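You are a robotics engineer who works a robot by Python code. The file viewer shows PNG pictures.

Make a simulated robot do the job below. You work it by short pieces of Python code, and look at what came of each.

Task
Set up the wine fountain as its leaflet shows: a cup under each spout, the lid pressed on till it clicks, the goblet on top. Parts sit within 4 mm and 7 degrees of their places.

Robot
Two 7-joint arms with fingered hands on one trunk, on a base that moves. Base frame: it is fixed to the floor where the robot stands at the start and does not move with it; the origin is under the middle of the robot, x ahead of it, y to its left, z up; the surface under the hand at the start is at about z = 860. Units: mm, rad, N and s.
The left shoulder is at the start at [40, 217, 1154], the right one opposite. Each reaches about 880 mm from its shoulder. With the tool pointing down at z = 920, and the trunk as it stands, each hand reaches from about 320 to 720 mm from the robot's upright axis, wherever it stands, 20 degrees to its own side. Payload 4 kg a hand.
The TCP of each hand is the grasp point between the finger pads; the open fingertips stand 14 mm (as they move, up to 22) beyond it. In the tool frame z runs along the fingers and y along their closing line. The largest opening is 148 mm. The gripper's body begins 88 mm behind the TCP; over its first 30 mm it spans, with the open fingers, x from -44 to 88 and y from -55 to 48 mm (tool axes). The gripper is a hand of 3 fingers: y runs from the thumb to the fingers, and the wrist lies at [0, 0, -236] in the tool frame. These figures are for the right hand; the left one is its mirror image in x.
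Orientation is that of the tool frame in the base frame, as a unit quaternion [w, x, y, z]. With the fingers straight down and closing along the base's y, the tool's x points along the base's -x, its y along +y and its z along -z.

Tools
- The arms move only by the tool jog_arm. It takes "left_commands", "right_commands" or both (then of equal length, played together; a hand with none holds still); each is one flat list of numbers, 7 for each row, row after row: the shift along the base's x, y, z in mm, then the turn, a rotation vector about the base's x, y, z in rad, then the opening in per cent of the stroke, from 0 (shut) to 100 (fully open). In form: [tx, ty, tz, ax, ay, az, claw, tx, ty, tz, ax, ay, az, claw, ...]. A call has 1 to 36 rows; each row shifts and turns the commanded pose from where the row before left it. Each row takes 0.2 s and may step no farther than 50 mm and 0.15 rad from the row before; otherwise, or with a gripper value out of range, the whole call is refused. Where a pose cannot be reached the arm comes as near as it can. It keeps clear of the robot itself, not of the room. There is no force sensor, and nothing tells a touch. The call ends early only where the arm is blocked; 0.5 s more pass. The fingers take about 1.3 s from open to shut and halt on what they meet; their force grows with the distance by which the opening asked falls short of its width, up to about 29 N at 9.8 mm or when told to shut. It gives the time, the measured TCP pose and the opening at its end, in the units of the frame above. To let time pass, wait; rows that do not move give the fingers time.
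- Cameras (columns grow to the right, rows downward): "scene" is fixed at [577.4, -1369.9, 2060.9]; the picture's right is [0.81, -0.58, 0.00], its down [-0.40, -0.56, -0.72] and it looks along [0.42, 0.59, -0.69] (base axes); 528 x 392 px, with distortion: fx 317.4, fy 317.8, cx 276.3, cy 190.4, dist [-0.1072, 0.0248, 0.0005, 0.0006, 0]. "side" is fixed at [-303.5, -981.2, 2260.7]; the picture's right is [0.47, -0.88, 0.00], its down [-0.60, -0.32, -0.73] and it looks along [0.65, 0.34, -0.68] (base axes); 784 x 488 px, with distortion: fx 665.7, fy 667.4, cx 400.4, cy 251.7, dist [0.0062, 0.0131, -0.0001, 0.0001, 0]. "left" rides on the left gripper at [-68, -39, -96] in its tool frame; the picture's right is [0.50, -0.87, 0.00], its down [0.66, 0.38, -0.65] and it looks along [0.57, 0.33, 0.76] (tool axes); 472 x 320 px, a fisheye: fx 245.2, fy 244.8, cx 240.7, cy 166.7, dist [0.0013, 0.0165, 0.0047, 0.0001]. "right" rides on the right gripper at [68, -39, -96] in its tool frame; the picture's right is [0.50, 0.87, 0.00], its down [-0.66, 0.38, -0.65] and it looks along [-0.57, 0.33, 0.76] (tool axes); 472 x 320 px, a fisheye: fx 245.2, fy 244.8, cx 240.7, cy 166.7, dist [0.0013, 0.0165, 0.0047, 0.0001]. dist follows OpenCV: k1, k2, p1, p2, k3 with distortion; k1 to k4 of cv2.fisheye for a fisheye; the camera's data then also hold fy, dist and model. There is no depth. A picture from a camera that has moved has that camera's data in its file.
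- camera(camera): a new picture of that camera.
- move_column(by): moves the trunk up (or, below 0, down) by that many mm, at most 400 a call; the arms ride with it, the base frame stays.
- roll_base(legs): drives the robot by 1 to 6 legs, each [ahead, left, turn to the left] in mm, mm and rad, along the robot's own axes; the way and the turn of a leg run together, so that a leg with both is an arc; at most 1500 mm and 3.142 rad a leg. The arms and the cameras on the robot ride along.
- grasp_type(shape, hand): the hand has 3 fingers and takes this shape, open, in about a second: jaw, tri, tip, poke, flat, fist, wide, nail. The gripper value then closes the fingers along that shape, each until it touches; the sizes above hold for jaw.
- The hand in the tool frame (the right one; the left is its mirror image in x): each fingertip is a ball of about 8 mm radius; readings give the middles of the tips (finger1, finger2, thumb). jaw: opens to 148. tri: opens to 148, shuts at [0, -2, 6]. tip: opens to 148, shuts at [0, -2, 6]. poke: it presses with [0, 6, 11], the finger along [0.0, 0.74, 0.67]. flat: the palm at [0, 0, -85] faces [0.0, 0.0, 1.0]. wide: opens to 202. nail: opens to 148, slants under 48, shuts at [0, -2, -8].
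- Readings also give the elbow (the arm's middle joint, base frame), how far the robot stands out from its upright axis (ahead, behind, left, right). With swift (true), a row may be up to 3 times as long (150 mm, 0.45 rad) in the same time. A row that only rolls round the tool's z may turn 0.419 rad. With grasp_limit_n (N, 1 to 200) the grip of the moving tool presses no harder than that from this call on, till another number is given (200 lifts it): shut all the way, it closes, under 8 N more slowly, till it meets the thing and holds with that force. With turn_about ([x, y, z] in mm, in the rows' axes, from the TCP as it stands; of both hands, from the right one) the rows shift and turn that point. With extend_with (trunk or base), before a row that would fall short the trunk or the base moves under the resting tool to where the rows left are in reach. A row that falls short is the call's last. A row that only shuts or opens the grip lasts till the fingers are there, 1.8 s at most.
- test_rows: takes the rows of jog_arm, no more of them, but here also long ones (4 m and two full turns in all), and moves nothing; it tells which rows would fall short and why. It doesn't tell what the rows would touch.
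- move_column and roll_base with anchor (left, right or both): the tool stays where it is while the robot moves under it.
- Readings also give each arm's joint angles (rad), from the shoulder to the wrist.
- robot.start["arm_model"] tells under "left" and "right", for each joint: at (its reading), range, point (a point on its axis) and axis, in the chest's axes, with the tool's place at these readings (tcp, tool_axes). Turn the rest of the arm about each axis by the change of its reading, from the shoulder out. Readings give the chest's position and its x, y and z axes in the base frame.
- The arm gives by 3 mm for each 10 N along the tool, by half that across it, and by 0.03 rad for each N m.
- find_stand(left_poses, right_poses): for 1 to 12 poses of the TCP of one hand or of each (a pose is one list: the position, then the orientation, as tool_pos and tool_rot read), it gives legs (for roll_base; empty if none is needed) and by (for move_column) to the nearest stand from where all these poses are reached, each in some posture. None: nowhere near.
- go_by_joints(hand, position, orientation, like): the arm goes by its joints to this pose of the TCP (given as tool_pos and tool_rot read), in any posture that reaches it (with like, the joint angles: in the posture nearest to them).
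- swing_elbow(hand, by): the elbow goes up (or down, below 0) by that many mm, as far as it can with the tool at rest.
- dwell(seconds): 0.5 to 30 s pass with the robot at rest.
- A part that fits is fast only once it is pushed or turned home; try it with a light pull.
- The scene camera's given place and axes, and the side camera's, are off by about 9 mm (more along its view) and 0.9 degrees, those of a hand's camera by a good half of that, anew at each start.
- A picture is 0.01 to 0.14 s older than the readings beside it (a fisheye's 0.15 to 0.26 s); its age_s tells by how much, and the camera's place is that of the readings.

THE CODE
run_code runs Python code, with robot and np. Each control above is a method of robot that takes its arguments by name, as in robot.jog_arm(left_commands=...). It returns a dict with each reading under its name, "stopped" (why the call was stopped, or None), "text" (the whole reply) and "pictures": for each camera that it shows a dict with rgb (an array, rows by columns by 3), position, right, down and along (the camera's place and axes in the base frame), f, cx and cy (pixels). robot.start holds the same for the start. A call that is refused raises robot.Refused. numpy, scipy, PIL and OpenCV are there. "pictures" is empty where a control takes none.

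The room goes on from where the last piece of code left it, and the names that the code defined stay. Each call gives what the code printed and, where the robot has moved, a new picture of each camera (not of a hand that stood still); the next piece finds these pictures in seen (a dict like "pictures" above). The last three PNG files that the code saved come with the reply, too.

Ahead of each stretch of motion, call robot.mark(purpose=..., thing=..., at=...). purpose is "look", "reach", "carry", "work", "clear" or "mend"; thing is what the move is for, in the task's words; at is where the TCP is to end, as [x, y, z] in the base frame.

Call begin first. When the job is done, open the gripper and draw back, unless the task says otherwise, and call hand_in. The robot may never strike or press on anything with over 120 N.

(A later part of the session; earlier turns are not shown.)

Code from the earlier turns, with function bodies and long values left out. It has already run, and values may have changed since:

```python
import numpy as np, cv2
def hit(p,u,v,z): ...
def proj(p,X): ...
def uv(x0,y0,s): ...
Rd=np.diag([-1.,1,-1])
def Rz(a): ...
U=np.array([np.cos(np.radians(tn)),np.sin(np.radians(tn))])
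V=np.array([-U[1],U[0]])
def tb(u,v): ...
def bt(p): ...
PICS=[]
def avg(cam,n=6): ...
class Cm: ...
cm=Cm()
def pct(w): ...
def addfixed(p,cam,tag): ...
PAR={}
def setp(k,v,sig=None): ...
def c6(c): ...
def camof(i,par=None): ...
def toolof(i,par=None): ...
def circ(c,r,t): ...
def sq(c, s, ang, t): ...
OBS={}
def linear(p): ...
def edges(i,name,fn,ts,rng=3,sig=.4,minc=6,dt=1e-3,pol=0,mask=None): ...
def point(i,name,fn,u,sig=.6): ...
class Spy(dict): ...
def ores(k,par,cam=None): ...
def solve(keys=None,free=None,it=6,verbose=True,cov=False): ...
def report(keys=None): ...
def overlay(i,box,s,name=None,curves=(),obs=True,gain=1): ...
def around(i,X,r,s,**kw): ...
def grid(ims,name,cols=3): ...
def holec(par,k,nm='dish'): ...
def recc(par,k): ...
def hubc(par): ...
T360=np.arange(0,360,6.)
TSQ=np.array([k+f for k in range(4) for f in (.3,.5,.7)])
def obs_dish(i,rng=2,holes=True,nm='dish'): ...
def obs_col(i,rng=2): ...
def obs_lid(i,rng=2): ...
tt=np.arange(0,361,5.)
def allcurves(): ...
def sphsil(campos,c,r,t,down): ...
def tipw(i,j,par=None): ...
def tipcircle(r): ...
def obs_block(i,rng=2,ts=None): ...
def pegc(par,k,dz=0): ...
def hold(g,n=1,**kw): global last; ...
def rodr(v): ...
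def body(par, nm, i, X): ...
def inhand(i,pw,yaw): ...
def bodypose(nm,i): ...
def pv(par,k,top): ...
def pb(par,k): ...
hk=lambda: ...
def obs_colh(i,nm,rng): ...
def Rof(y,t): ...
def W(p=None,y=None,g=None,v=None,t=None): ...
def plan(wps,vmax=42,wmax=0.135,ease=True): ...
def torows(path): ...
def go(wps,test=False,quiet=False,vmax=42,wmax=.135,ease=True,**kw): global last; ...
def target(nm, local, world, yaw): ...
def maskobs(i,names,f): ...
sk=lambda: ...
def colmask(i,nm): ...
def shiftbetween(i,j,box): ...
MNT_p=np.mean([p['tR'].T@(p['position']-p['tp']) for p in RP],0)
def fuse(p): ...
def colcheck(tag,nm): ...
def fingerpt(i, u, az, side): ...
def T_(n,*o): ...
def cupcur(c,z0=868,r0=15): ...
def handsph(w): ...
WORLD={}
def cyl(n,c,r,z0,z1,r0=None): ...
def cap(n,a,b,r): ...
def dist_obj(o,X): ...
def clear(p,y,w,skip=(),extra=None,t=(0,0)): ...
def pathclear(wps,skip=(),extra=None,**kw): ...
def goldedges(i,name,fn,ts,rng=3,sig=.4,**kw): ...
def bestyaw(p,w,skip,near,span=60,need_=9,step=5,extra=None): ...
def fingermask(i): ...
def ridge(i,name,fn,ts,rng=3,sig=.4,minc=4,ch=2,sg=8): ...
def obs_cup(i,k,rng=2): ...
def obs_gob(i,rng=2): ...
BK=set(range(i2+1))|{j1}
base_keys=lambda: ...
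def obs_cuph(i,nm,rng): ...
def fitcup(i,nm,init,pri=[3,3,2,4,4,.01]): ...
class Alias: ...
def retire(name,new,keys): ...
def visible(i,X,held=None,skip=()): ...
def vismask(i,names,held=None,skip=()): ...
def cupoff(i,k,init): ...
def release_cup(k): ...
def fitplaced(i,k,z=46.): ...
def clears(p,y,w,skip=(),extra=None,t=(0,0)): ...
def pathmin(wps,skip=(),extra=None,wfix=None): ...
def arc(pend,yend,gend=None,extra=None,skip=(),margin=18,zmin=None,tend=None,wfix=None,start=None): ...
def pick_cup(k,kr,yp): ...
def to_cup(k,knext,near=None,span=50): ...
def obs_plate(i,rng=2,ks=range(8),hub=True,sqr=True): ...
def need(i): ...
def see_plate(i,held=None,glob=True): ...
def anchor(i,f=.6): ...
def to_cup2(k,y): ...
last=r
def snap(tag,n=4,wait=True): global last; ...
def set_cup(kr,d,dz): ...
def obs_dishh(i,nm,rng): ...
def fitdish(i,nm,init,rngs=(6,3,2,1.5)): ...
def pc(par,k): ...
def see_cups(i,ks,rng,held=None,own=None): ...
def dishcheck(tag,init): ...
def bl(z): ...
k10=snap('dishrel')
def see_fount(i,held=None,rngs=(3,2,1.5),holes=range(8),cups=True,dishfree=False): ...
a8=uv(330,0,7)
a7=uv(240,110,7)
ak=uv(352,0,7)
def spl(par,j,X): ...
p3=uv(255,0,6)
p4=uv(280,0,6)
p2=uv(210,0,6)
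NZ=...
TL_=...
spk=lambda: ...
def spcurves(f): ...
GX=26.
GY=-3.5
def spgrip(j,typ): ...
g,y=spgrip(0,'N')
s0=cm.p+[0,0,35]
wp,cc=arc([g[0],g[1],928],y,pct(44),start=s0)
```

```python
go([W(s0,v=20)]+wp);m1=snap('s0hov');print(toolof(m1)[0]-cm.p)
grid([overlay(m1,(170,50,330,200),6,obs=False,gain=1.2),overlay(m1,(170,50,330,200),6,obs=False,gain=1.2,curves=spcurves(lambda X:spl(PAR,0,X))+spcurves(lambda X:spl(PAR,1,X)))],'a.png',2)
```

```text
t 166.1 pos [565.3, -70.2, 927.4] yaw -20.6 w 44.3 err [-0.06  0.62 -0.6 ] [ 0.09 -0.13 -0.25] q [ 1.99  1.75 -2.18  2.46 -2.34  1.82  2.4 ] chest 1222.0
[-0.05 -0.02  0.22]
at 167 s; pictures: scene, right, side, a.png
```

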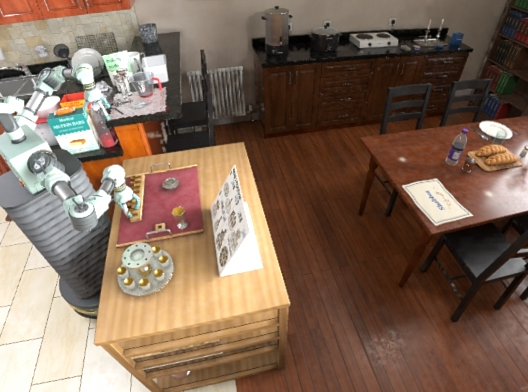

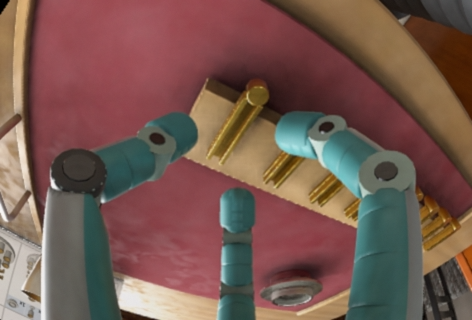

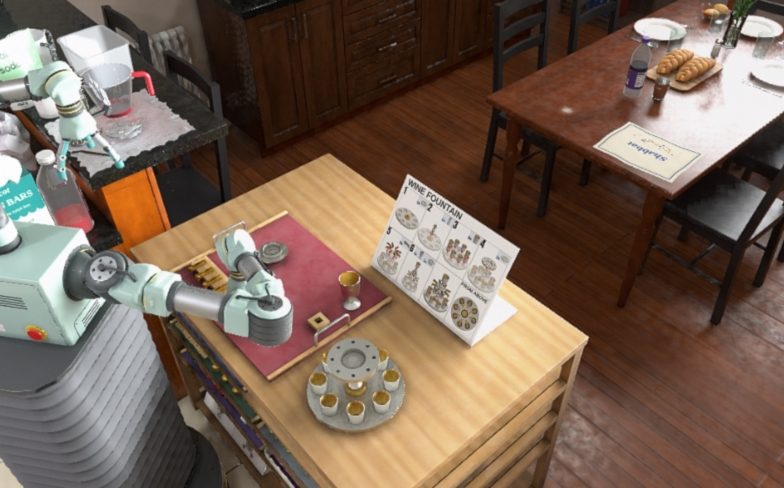

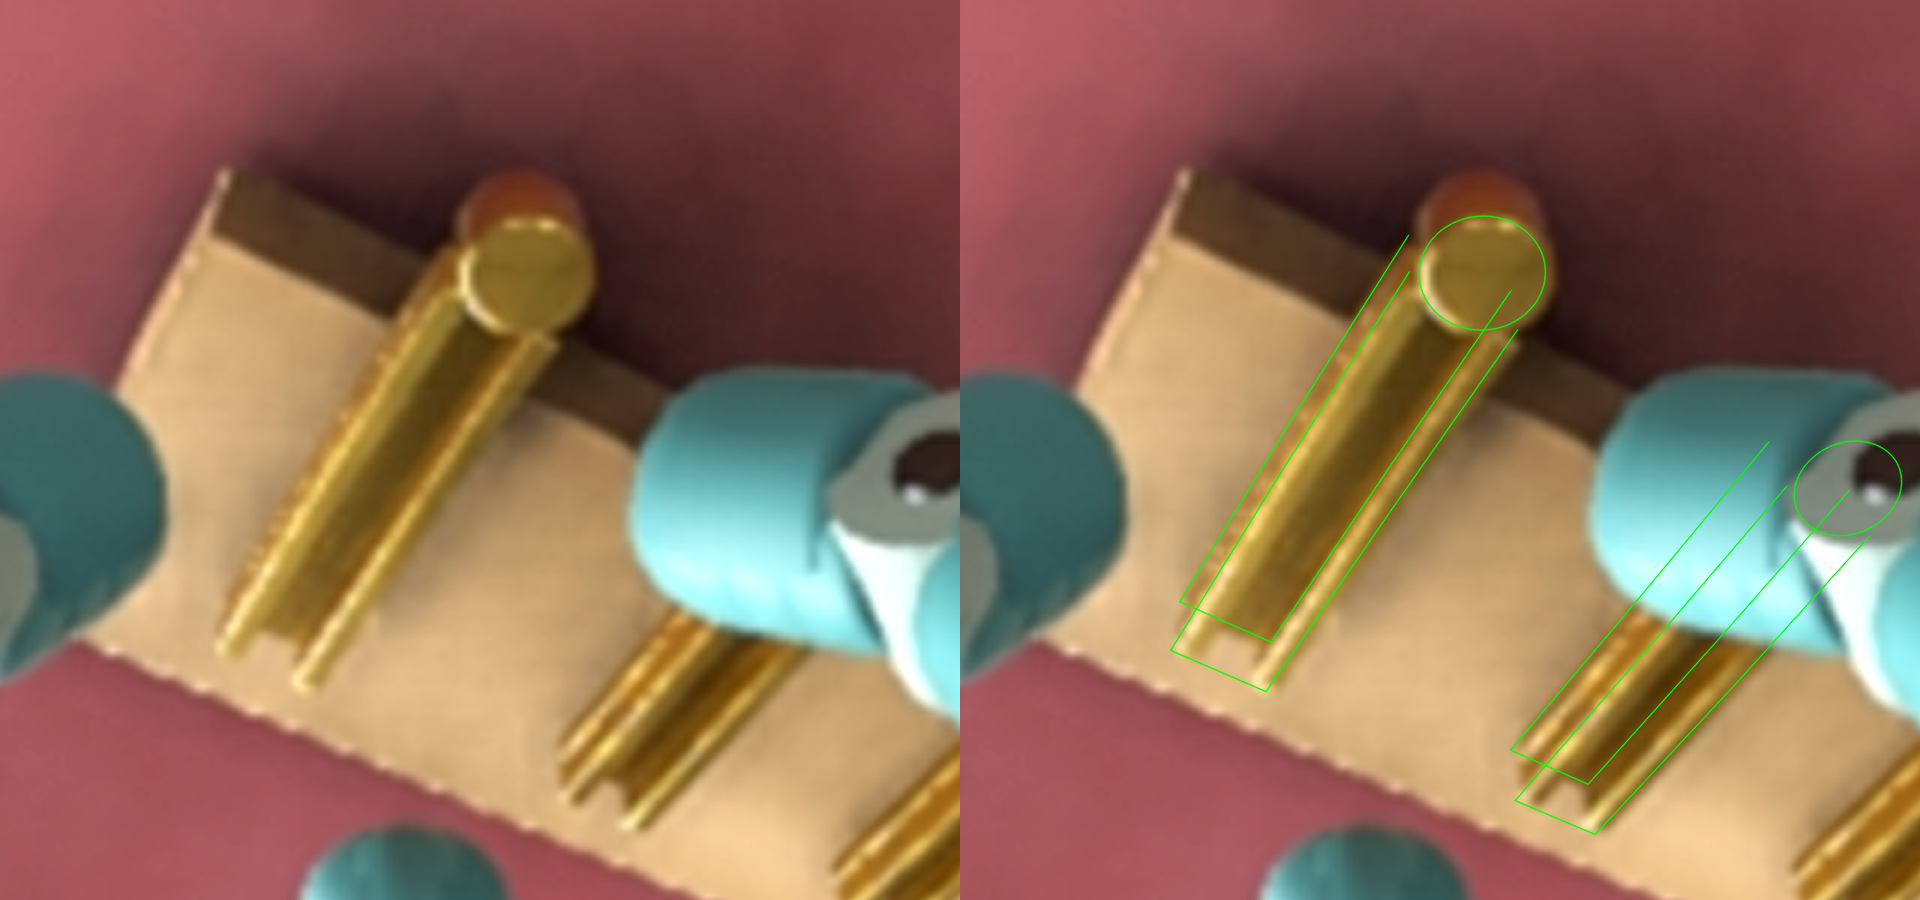

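```python
setp('rack',[543,595,889.5,0.,101.5,455.]) # near u, far u, top z, skew deg, v0, v1
def rackl(par,side,v):
    r_=par['rack'];u=r_[side]-np.radians(r_[3])*(v-280);return np.c_[u[:,None]*U+v[:,None]*V,np.full(len(v),r_[2])]
def racke(par,side,f):
    r_=par['rack'];u=r_[0]+(r_[1]-r_[0])*f;v=r_[4+side]+0*f;u=u-np.radians(r_[3])*(v-280);return np.c_[u[:,None]*U+v[:,None]*V,np.full(len(f),r_[2])]
def see_rack(i,rng,held=None):
    sk_=[n for n in WORLD if n.startswith('rack')]
    for side in (0,1): edges(i,'rk%d'%side,lambda p,t,side=side:rackl(p,side,t),np.arange(104,453,4.),rng,sig=1.)
    for side in (0,1): edges(i,'rke%d'%side,lambda p,t,side=side:racke(p,side,t),np.arange(.1,.95,.1),rng,sig=1.)
    vismask(i,['rk'],held,sk_)
def see_sp(i,f,rng,pre,skip_far=False):
    # f(par,X): spout points to world
    L=PAR['sD'][0]
    edges(i,pre+'noz',lambda p,t:f(p,circ([0,0,0],p['sD'][3],t)),np.arange(-120,121,12.),rng,sig=.6)
    for sg in (1,-1): ridge(i,pre+'wall%d'%sg,lambda p,t,sg=sg:f(p,np.c_[-t,0*t+sg*p['sD'][4],0*t]),np.arange(9,50,2.5),rng,sig=.7,ch=1,minc=2,sg=12)
for rng in (3,2,1.5):
    for i in (m1,32,35,49,3,4,2): see_rack(i,rng)
    solve([k for k in OBS if k[1].startswith('rk')],['rack'],verbose=rng<2)
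M6=uv(170,50,6)
point(m1,'sT0_a',lambda p:spl(p,0,[-p['sD'][0],p['sD'][4],0])[0],M6(225,657),.6);point(m1,'sT0_b',lambda p:spl(p,0,[-p['sD'][0],-p['sD'][4],0])[0],M6(304,691),.6)
point(m1,'sT1_a',lambda p:spl(p,1,[-p['sD'][0],p['sD'][4],0])[0],M6(568,803),.8);point(m1,'sT1_b',lambda p:spl(p,1,[-p['sD'][0],-p['sD'][4],0])[0],M6(629,829),.8)
BK.add(m1)
for rng in (2,1.5):
    for i,j in [(m1,0),(32,1),(32,2),(49,1),(35,7)]: see_sp(i,lambda p,X,j=j:spl(p,j,X),rng,'s%d'%j)
    SG=solve(base_keys(),verbose=False,it=3)
for k in ('s0','s1','sz','sD','rack','n%d'%m1,'cam_right','dish'): print(k,PAR[k],SG[k])
grid([overlay(m1,(170,50,330,200),6,gain=1.2),overlay(32,(312,0,472,150),6,gain=1.2)],'a.png',2)
```

```text
rack [541.78 593.5  888.91   0.26 103.17 455.84] +- [0.11 0.07 0.13 0.04 0.28 0.4 ]
s0 [540.07 -64.72 158.3 ] [0.43 0.43 0.23]
s1 [554.87 -25.12 159.85] [0.4  0.4  0.18]
sz [898.9] [0.64]
sD [52.06  5.62  8.53  5.57  4.44] [0.26 0.23 0.97 0.06 0.04]
rack [541.92 593.6  889.23   0.3  103.07 455.57] [0.39 0.36 0.64 0.07 0.48 0.63]
n60 [ 0.36 -0.23  0.13 -0.01 -0.02  0.  ] [0.4  0.35 0.43 0.09 0.09 0.07]
cam_right [ 2.07 -3.53  5.07  0.27  0.07 -0.28] [0.32 0.43 0.5  0.04 0.05 0.05]
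dish [ 518.26 -419.79  993.42   30.82] [0.38 0.37 0.69 0.11]
at 167 s; pictures: a.png
```

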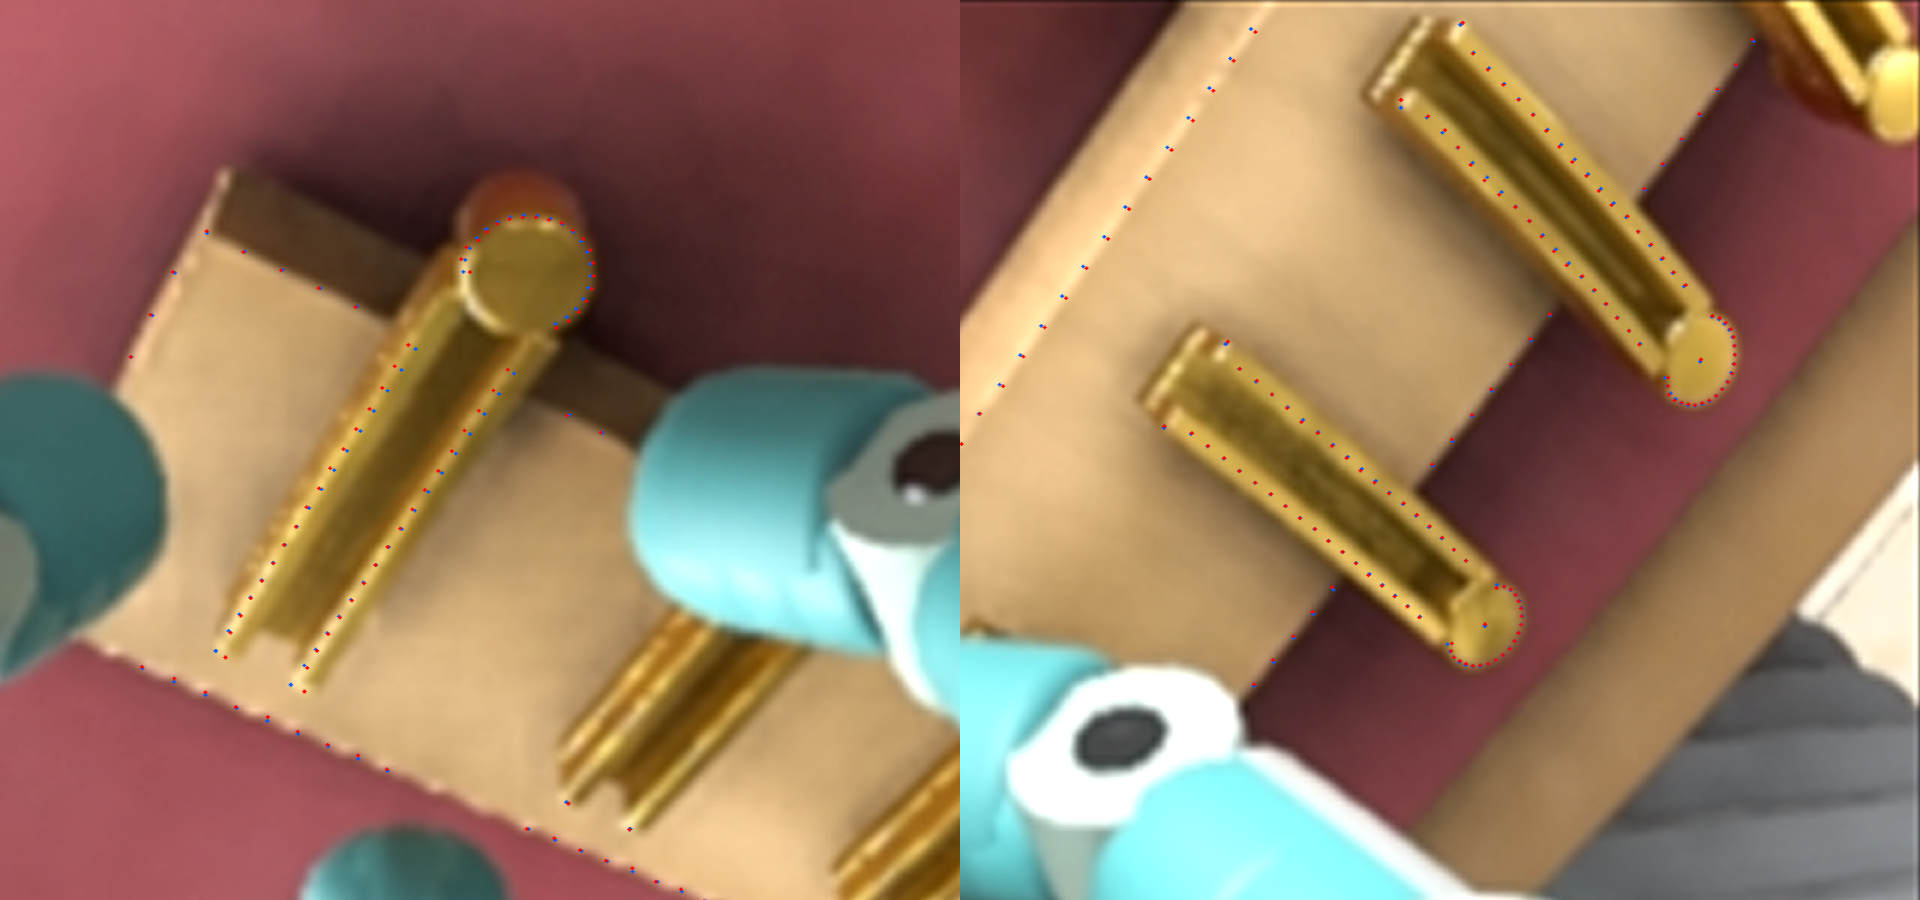

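```python
for k in [k for k in OBS if 'wall' in k[1]]: del OBS[k]
def see_sp(i,f,rng,pre):
    c=camof(i)['position'];O=f(PAR,np.zeros((1,3)))[0];R_=(f(PAR,np.eye(3))-O).T;cl=R_.T@(c-O);sg=np.sign(cl[1])
    edges(i,pre+'noz',lambda p,t:f(p,circ([0,0,0],p['sD'][3],t)),np.arange(-108,109,12.),rng,sig=.6,minc=3)
    edges(i,pre+'far',lambda p,t:f(p,np.c_[-t,0*t-sg*p['sD'][1],0*t]),np.arange(7,51,2.),rng,sig=.6,minc=3)
    edges(i,pre+'near',lambda p,t:f(p,np.c_[-t,0*t+sg*p['sD'][1],0*t-p['sD'][2]]),np.arange(7,51,2.),rng,sig=.8,minc=3)
for rng in (2,1.5):
    for i,j in [(m1,0),(49,1),(35,7),(32,1),(5,0),(5,1)]: see_sp(i,lambda p,X,j=j:spl(p,j,X),rng,'s%d'%j)
    SG=solve(base_keys(),verbose=False,it=3)
for k in ('s0','s1','sz','sD','rack'): print(k,PAR[k],SG[k])
overlay(m1,(170,50,330,200),6,'b.png',gain=1.2)
anchor(m1,.8);g,y=spgrip(0,'N')
go([W([g[0],g[1],910],y,v=14),W([g[0],g[1],902.3],v=4)]);m2=snap('s0pre');print(last['right_fingertips'])
hold(0,grasp_limit_n=6);m3=snap('s0grip')
grid([overlay(k,(180,70,320,220),6,obs=False,gain=1.2,curves=spcurves(lambda X:spl(PAR,0,X))[:1]) for k in (m2,m3)],'a.png',2)
```

```text
s0 [539.95 -64.77 157.82] [0.39 0.38 0.21]
s1 [554.92 -25.   159.28] [0.38 0.39 0.17]
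sz [898.93] [0.63]
sD [52.06  5.54  8.74  5.62  4.17] [0.25 0.08 0.26 0.06 0.34]
rack [541.95 593.65 889.18   0.29 102.8  455.66] [0.38 0.36 0.64 0.07 0.46 0.62]
t 168.2 pos [567.3, -70.2, 902.1] yaw -22.2 w 44.3 err [ 1.96  1.15 -0.2 ] [-0.13 -0.09 -0.19] q [ 1.88  1.71 -2.22  2.43 -2.37  1.65  2.52] chest 1225.9
[[26.1, 15.8, 5.7], [-25.0, 15.8, 5.1], [0.2, -29.3, 5.8]]
t 169.7 stop None pos [565.8, -70.7, 903.5] yaw,ty,tx [-22.37  -0.22  -0.04] w 31.2 q [1.881, 1.716, -2.222, 2.431, -2.367, 1.651, 2.525] chest [218.0, 257.9, 1225.8]
   tips [[17.0, 9.4, 6.7], [-17.5, 9.0, 5.7], [0.2, -28.1, 6.0]] (array([-0.08, -5.46]), np.float64(22.64037760273778), np.float64(6.133333333333333))
at 171 s; pictures: scene, right, side, b.png, a.png
```

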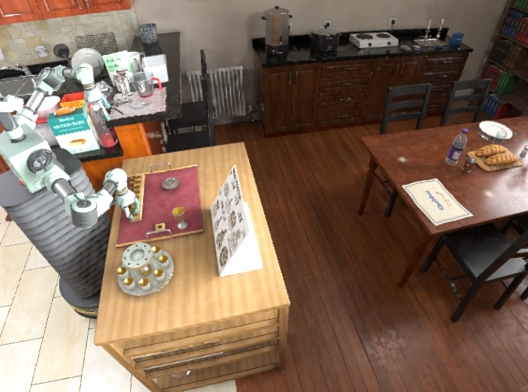

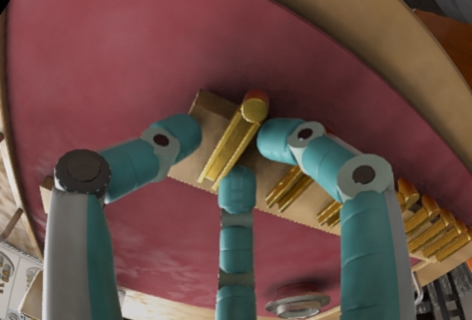

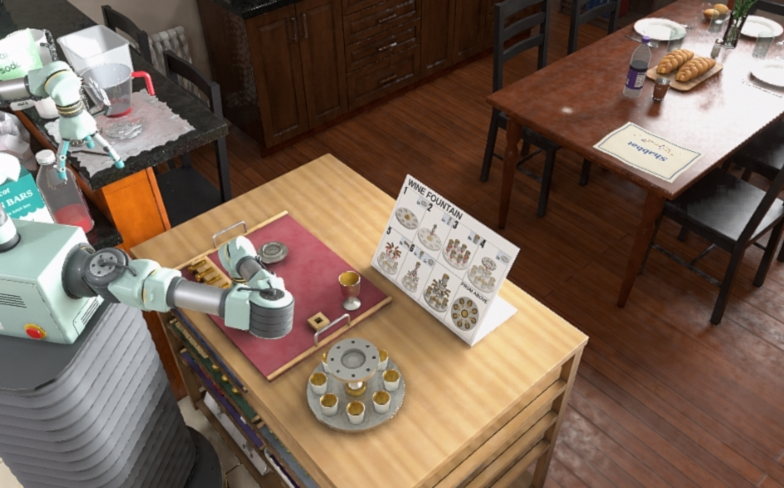

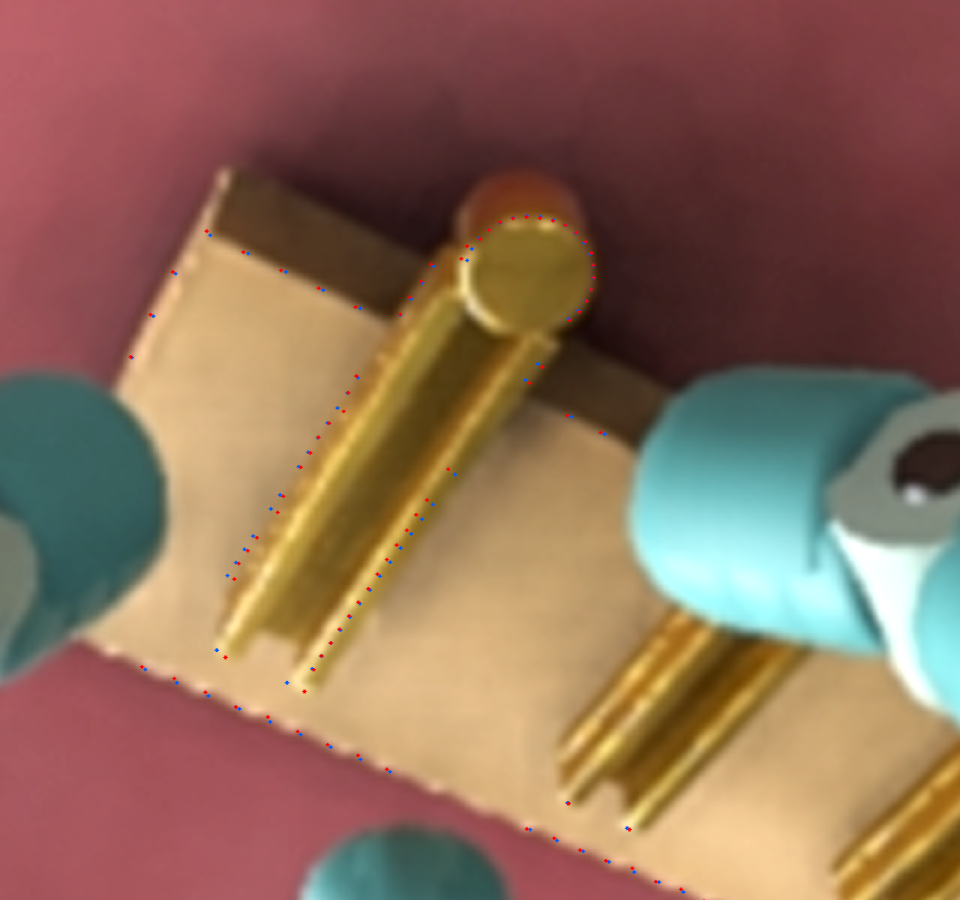

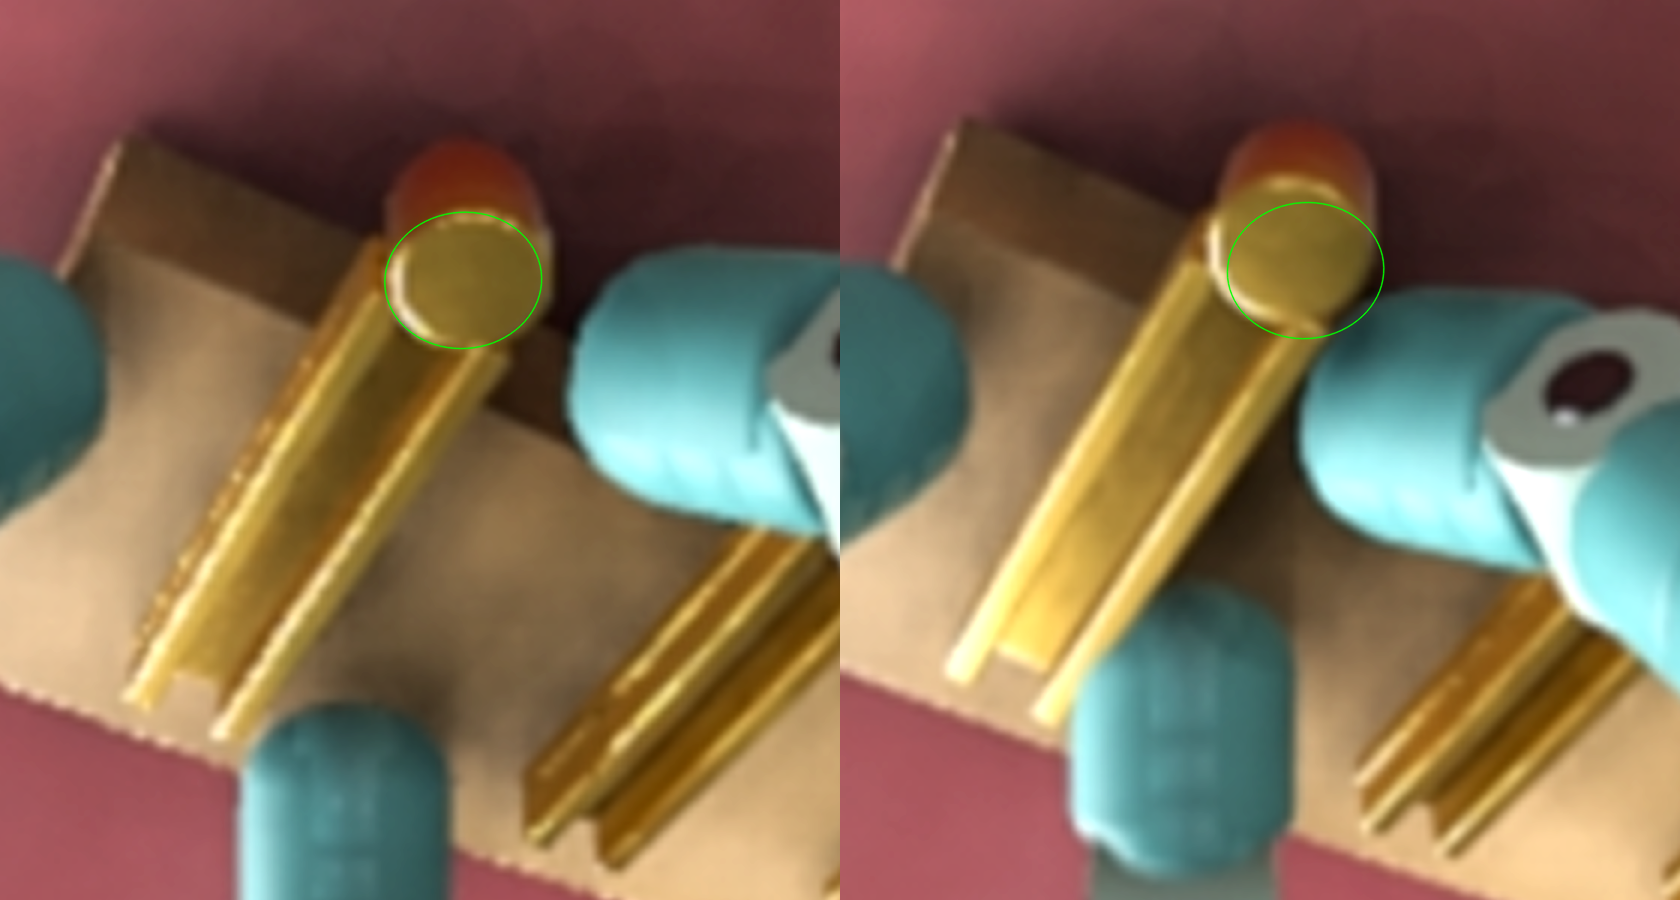

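```python
for k in [k for k in OBS if k[1].endswith(('far','near'))]: del OBS[k]
solve(base_keys(),verbose=False,it=3);print(PAR['s0'],PAR['sD'],PAR['sz'],PAR['rack'])
for i in (m2,m3):
    for rng in (2,1.5): see_rack(i,rng);solve([k for k in sk() if k[0]==i],['n%d'%i],verbose=False)
    print(toolof(i)[0],PAR['n%d'%i],PICS[i]['raw'][2],PICS[i]['raw'][0]-PICS[i]['tR']@MNT_p,cm.p)
def rect(i,f,x0,x1,y0,y1,s,z=0,gain=1.3):
    xs,ys=np.meshgrid(np.arange(x0,x1,1/s),np.arange(y1,y0,-1/s));X=f(np.c_[xs.ravel(),ys.ravel(),np.full(xs.size,z)])
    u=proj(camof(i),X).astype(np.float32);im=cv2.remap(PICS[i]['rgb'],u[:,0].reshape(xs.shape),u[:,1].reshape(xs.shape),cv2.INTER_CUBIC)
    return np.clip(im*float(gain),0,255).astype(np.uint8)
def rectm(i,f,s=14,z=0):
    im=rect(i,f,-60,12,-14,14,s,z);L,w,h,rn,wm=PAR['sD'];P_=lambda x,y:(int((x+60)*s),int((14-y)*s))
    cv2.circle(im,P_(0,0),int(rn*s),(0,255,0),1,cv2.LINE_AA)
    for x in np.arange(-L,-5,5):
        for y_ in (w,-w): cv2.circle(im,P_(x,y_),1,(0,0,255),-1)
    cv2.line(im,P_(-L,9),P_(-L,7),(0,0,255));cv2.line(im,P_(-L,-9),P_(-L,-7),(0,0,255));return im
grid([rectm(i,lambda X,j=j:spl(PAR,j,X)) for i,j in [(m1,0),(m2,0),(m3,0),(32,1),(32,2),(49,1)]],'a.png',2)
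```

```text
[539.97 -64.91 159.64] [52.07  5.56  8.39  5.61  4.52] [899.07] [541.95 593.64 889.31   0.29 102.78 455.66]
[566.85 -69.94 902.97] [ 0.32 -0.12  0.75 -0.   -0.02 -0.  ] [567.2 -70.3 902.2] [565.86 -69.34 902.23] [565.34 -71.35 902.3 ]
[567.71 -70.18 903.84] [ 0.7  -0.26  0.91 -0.01 -0.02  0.  ] [567.7 -70.  902.8] [566.32 -69.84 903.05] [565.34 -71.35 902.3 ]
at 171 s; pictures: none, as the robot has not moved
```

```python
grid([rectm(i,lambda X,j=j:spl(PAR,j,X),s=12) for i,j in [(m1,0),(m2,0),(m3,0),(32,1),(32,2),(49,1)]],'a.png',2)
```

```text
at 171 s; pictures: a.png
```

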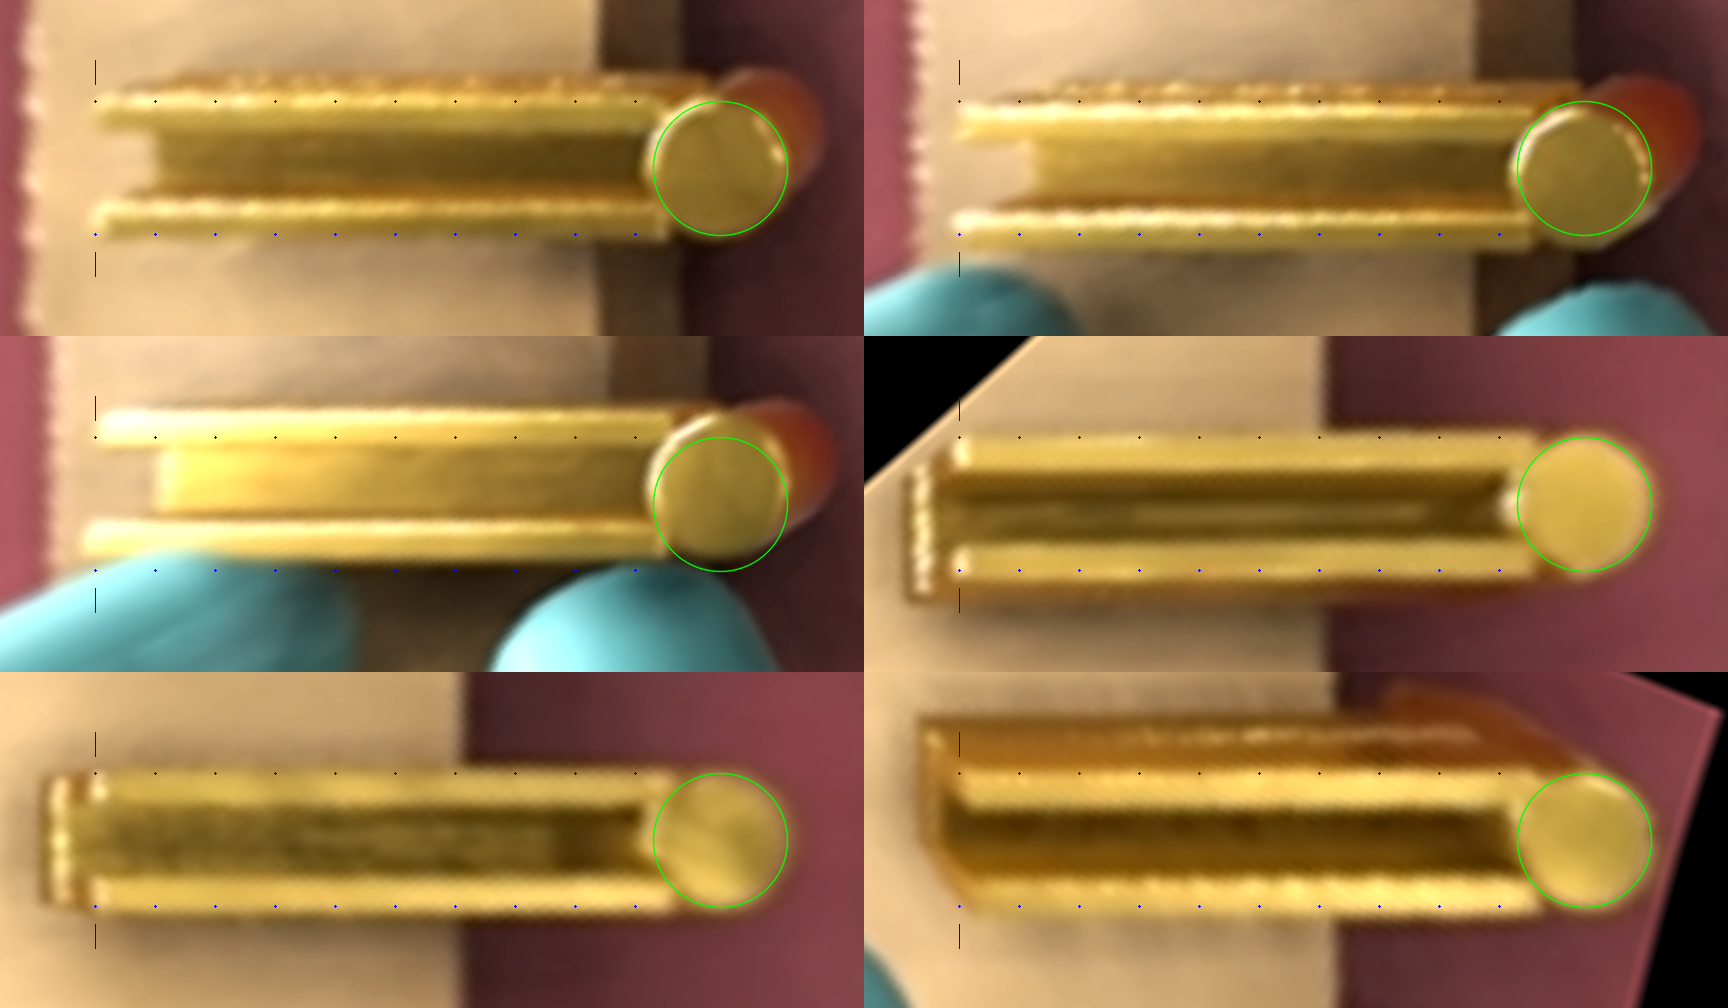

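```python
PAR['sD'][1]=6.;PAR['sD'][3]=6.
robot.mark(purpose='mend',thing='spout',at=[566,-70,904.5])
GY=-4.7;g,y=spgrip(0,'N');e=toolof(m2)[0]-cm.p;print(g,y,e)
go([W(g=pct(40))],quiet=True)
go([W(np.r_[g[:2]-.8*e[:2],cm.p[2]+1.6],y)],quiet=True);m4=snap('s0pre2')
robot.mark(purpose='reach',thing='spout',at=[566,-70,904.5])
hold(0,grasp_limit_n=6);m5=snap('s0grip2')
for i in (m4,m5):
    for rng in (2,1.5): see_rack(i,rng);solve([k for k in sk() if k[0]==i],['n%d'%i],verbose=False)
    print(toolof(i)[0],PAR['n%d'%i])
grid([rectm(i,lambda X:spl(PAR,0,X),s=12) for i in (m4,m5)],'a.png',2);overlay(m5,(170,70,330,220),6,'b.png',obs=False,gain=1.2);
```

```text
[565.98 -69.54 899.07] -20.358033034590818 [1.51 1.41 0.67]
t 174.5 stop None pos [564.3, -69.6, 904.3] yaw,ty,tx [-20.73  -0.25   0.07] w 20.1 q [1.876, 1.716, -2.215, 2.438, -2.367, 1.655, 2.499] chest [218.6, 258.2, 1225.8]
   tips [[8.3, 5.9, 5.9], [-7.7, 5.1, 6.8], [-0.9, -26.7, 6.2]] (array([ 1.06, -9.65]), np.float64(17.157729888349586), np.float64(6.3))
[565.74 -68.71 903.75] [ 0.46 -0.17  0.69 -0.02 -0.01  0.01]
[565.14 -67.87 904.18] [ 0.83 -0.3   1.03  0.   -0.03  0.  ]
at 175 s; pictures: scene, right, side, a.png, b.png
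```

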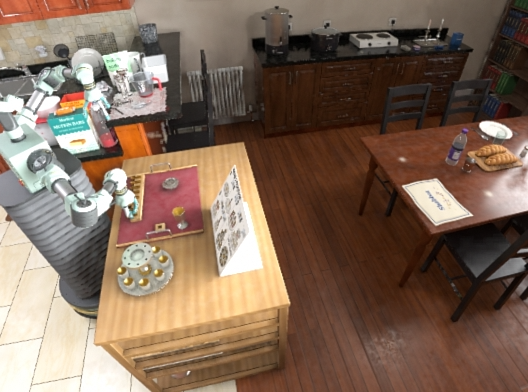

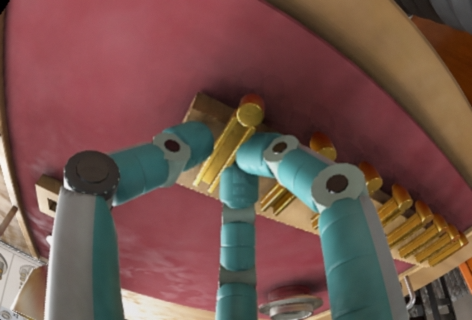

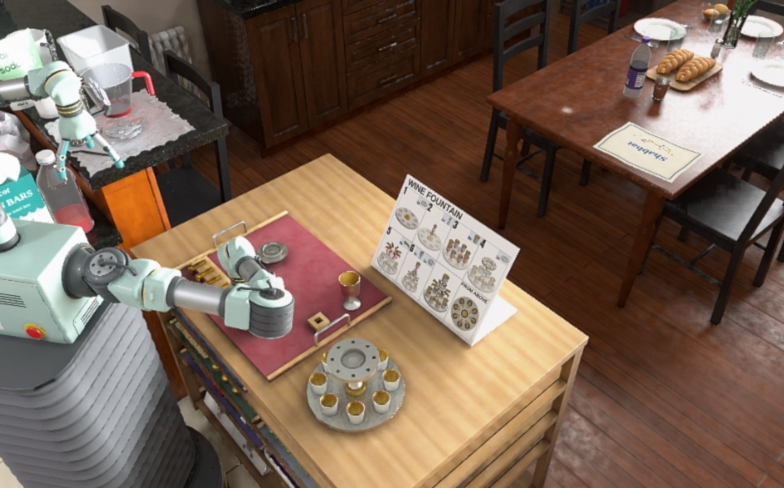

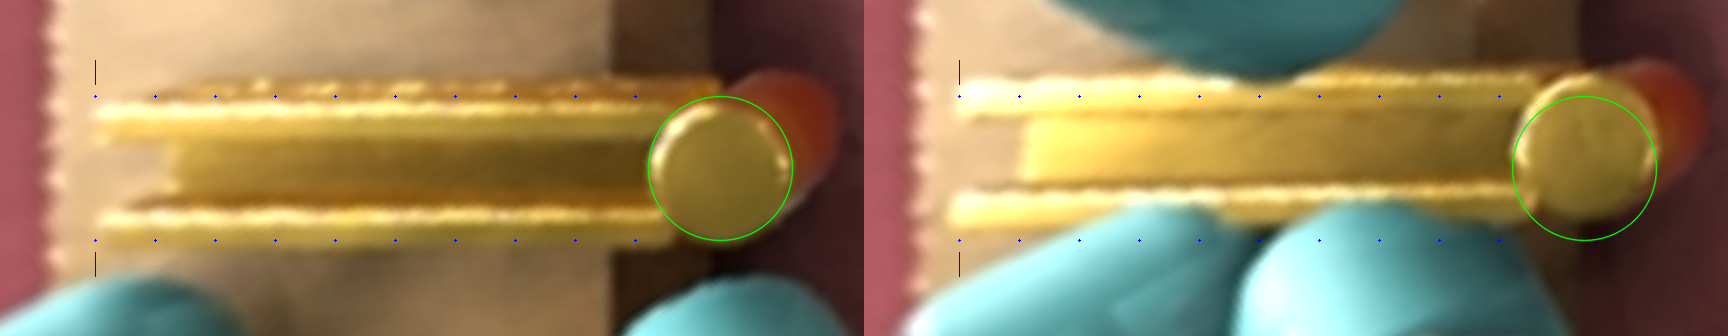

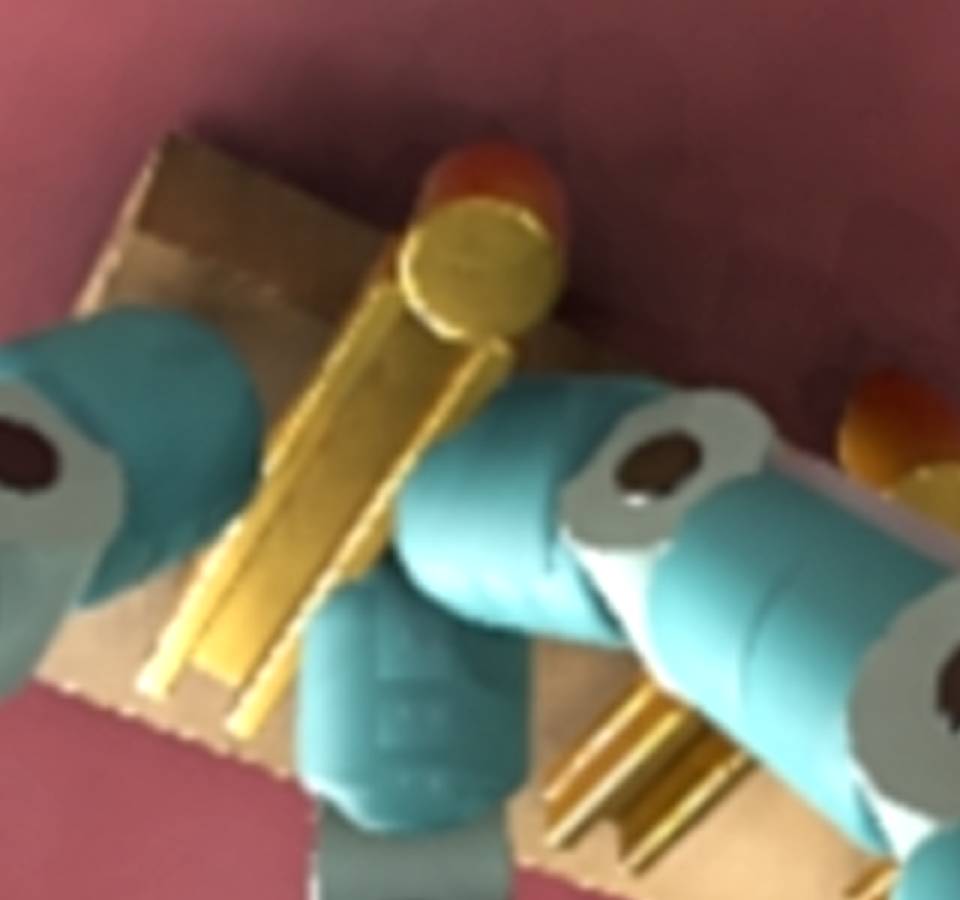

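```python
print(last['right_fingertips'],last['right_gripper_width'],PICS[m5]['tips'])
# nozzle length from the level spout, then a six-way fit on nozzle rings and tail ends
def sp_pts(nm,i): return lambda p,X:body(p,nm,i,np.atleast_2d(np.array(X,float)))
grid([overlay(k,(205,75,295,205),9,obs=False,gain=1.3) for k in (m4,m5)],'a.png',2)
for i in (m4,m5):
    tp,tR=toolof(i);print((tR@Rd).T@(spl(PAR,0,[-26,0,0])[0]-tp))
```

```text
[[6.9, 4.3, 4.7], [-7.1, 5.5, 5.3], [0.4, -21.2, 4.3]] 17.1 [[  6.9   4.3   4.7]
 [ -7.1   5.5   5.3]
 [  0.4 -21.2   4.3]]
[ 0.56 -5.4  -4.68]
[ 1.39 -5.99 -5.1 ]
at 175 s; pictures: a.png
```

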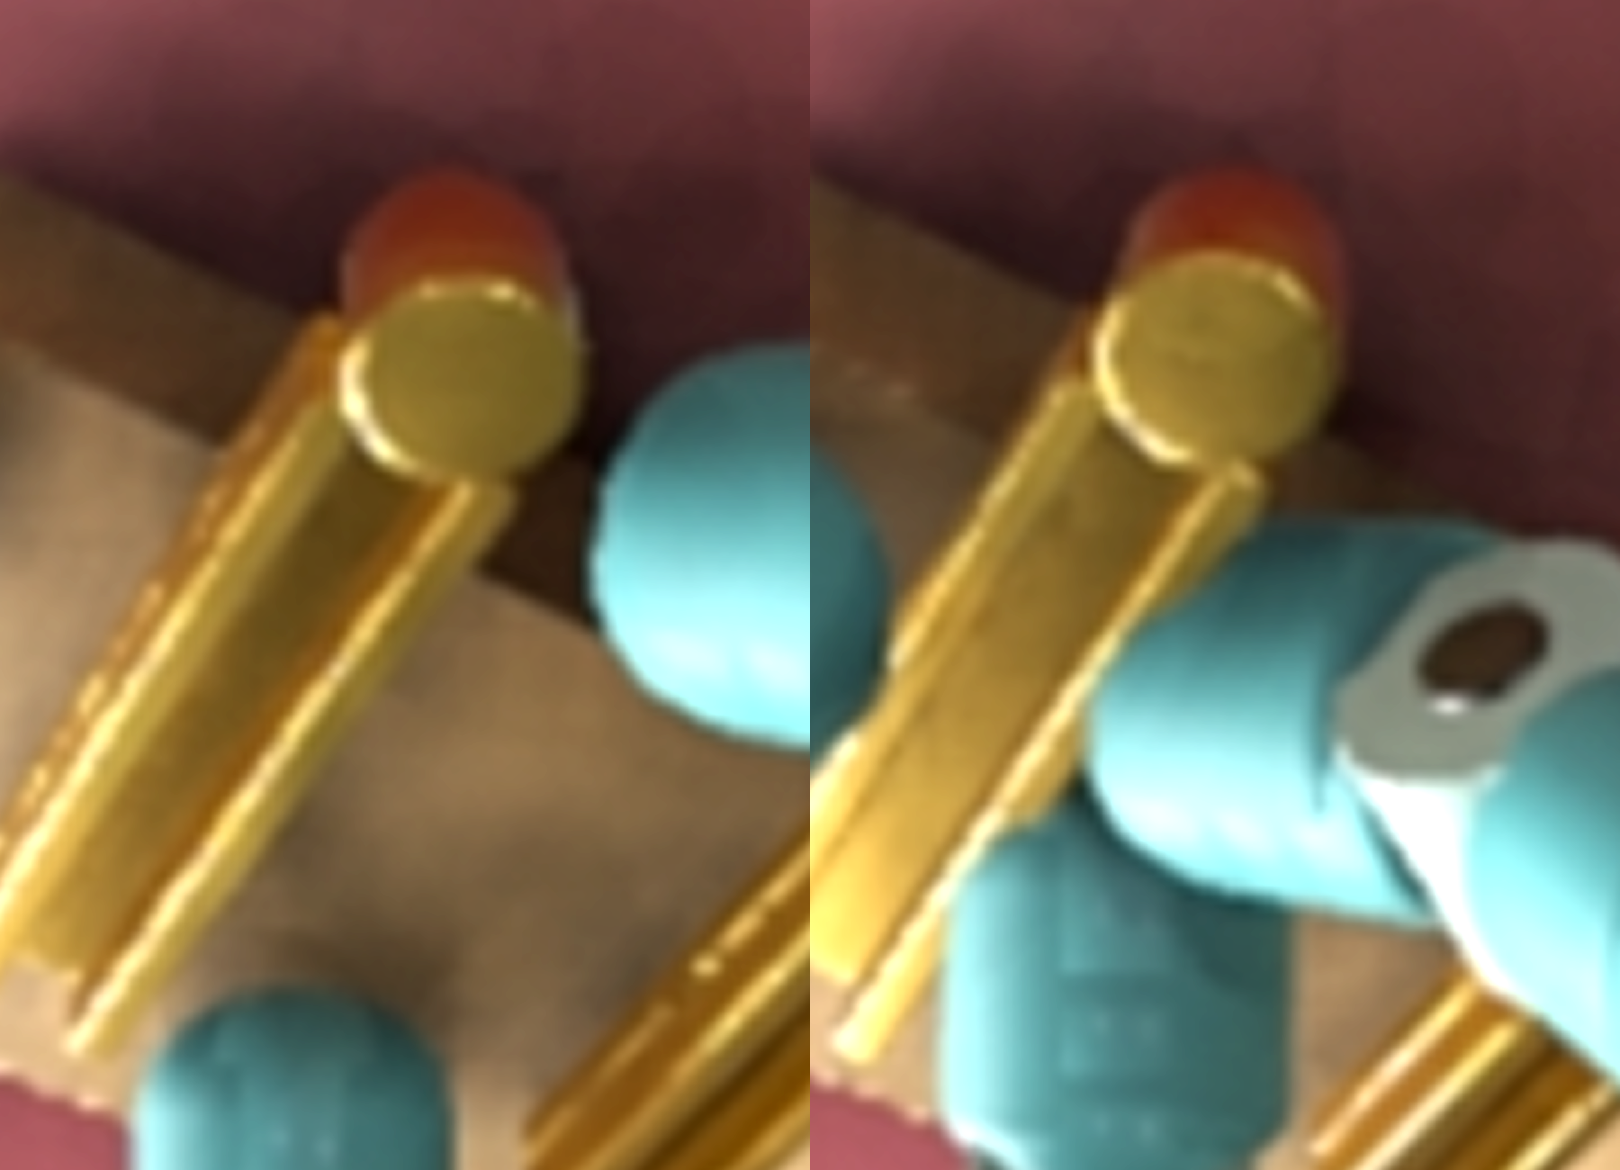

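```python
go([W(cm.p+Rz(cm.yaw)@[0,2.7,0],v=1.4)]);m6=snap('s0level');print(last['right_fingertips'])
for rng in (2,1.5): see_rack(m6,rng);solve([k for k in sk() if k[0]==m6],['n%d'%m6],verbose=False)
tp,tR=toolof(m6);print((tR@Rd).T@(spl(PAR,0,[-26,0,0])[0]-tp))
grid([rectm(i,lambda X:spl(PAR,0,X),s=12) for i in (m4,m6)],'a.png',2);grid([overlay(k,(190,75,290,205),8,obs=False,gain=1.3) for k in (m5,m6)],'b.png',2)
```

```text
t 176.1 pos [565.5, -67.1, 902.7] yaw -20.4 w 16.5 err [-0.21  1.04 -1.2 ] [ 0.23 -0.04 -0.37] q [ 1.88  1.71 -2.22  2.44 -2.36  1.65  2.51] chest 1225.8
[[6.9, 4.3, 4.7], [-6.6, 3.7, 6.0], [0.4, -21.2, 4.3]]
[ 1.31 -6.71 -4.89]
at 177 s; pictures: scene, side, a.png, b.png
```

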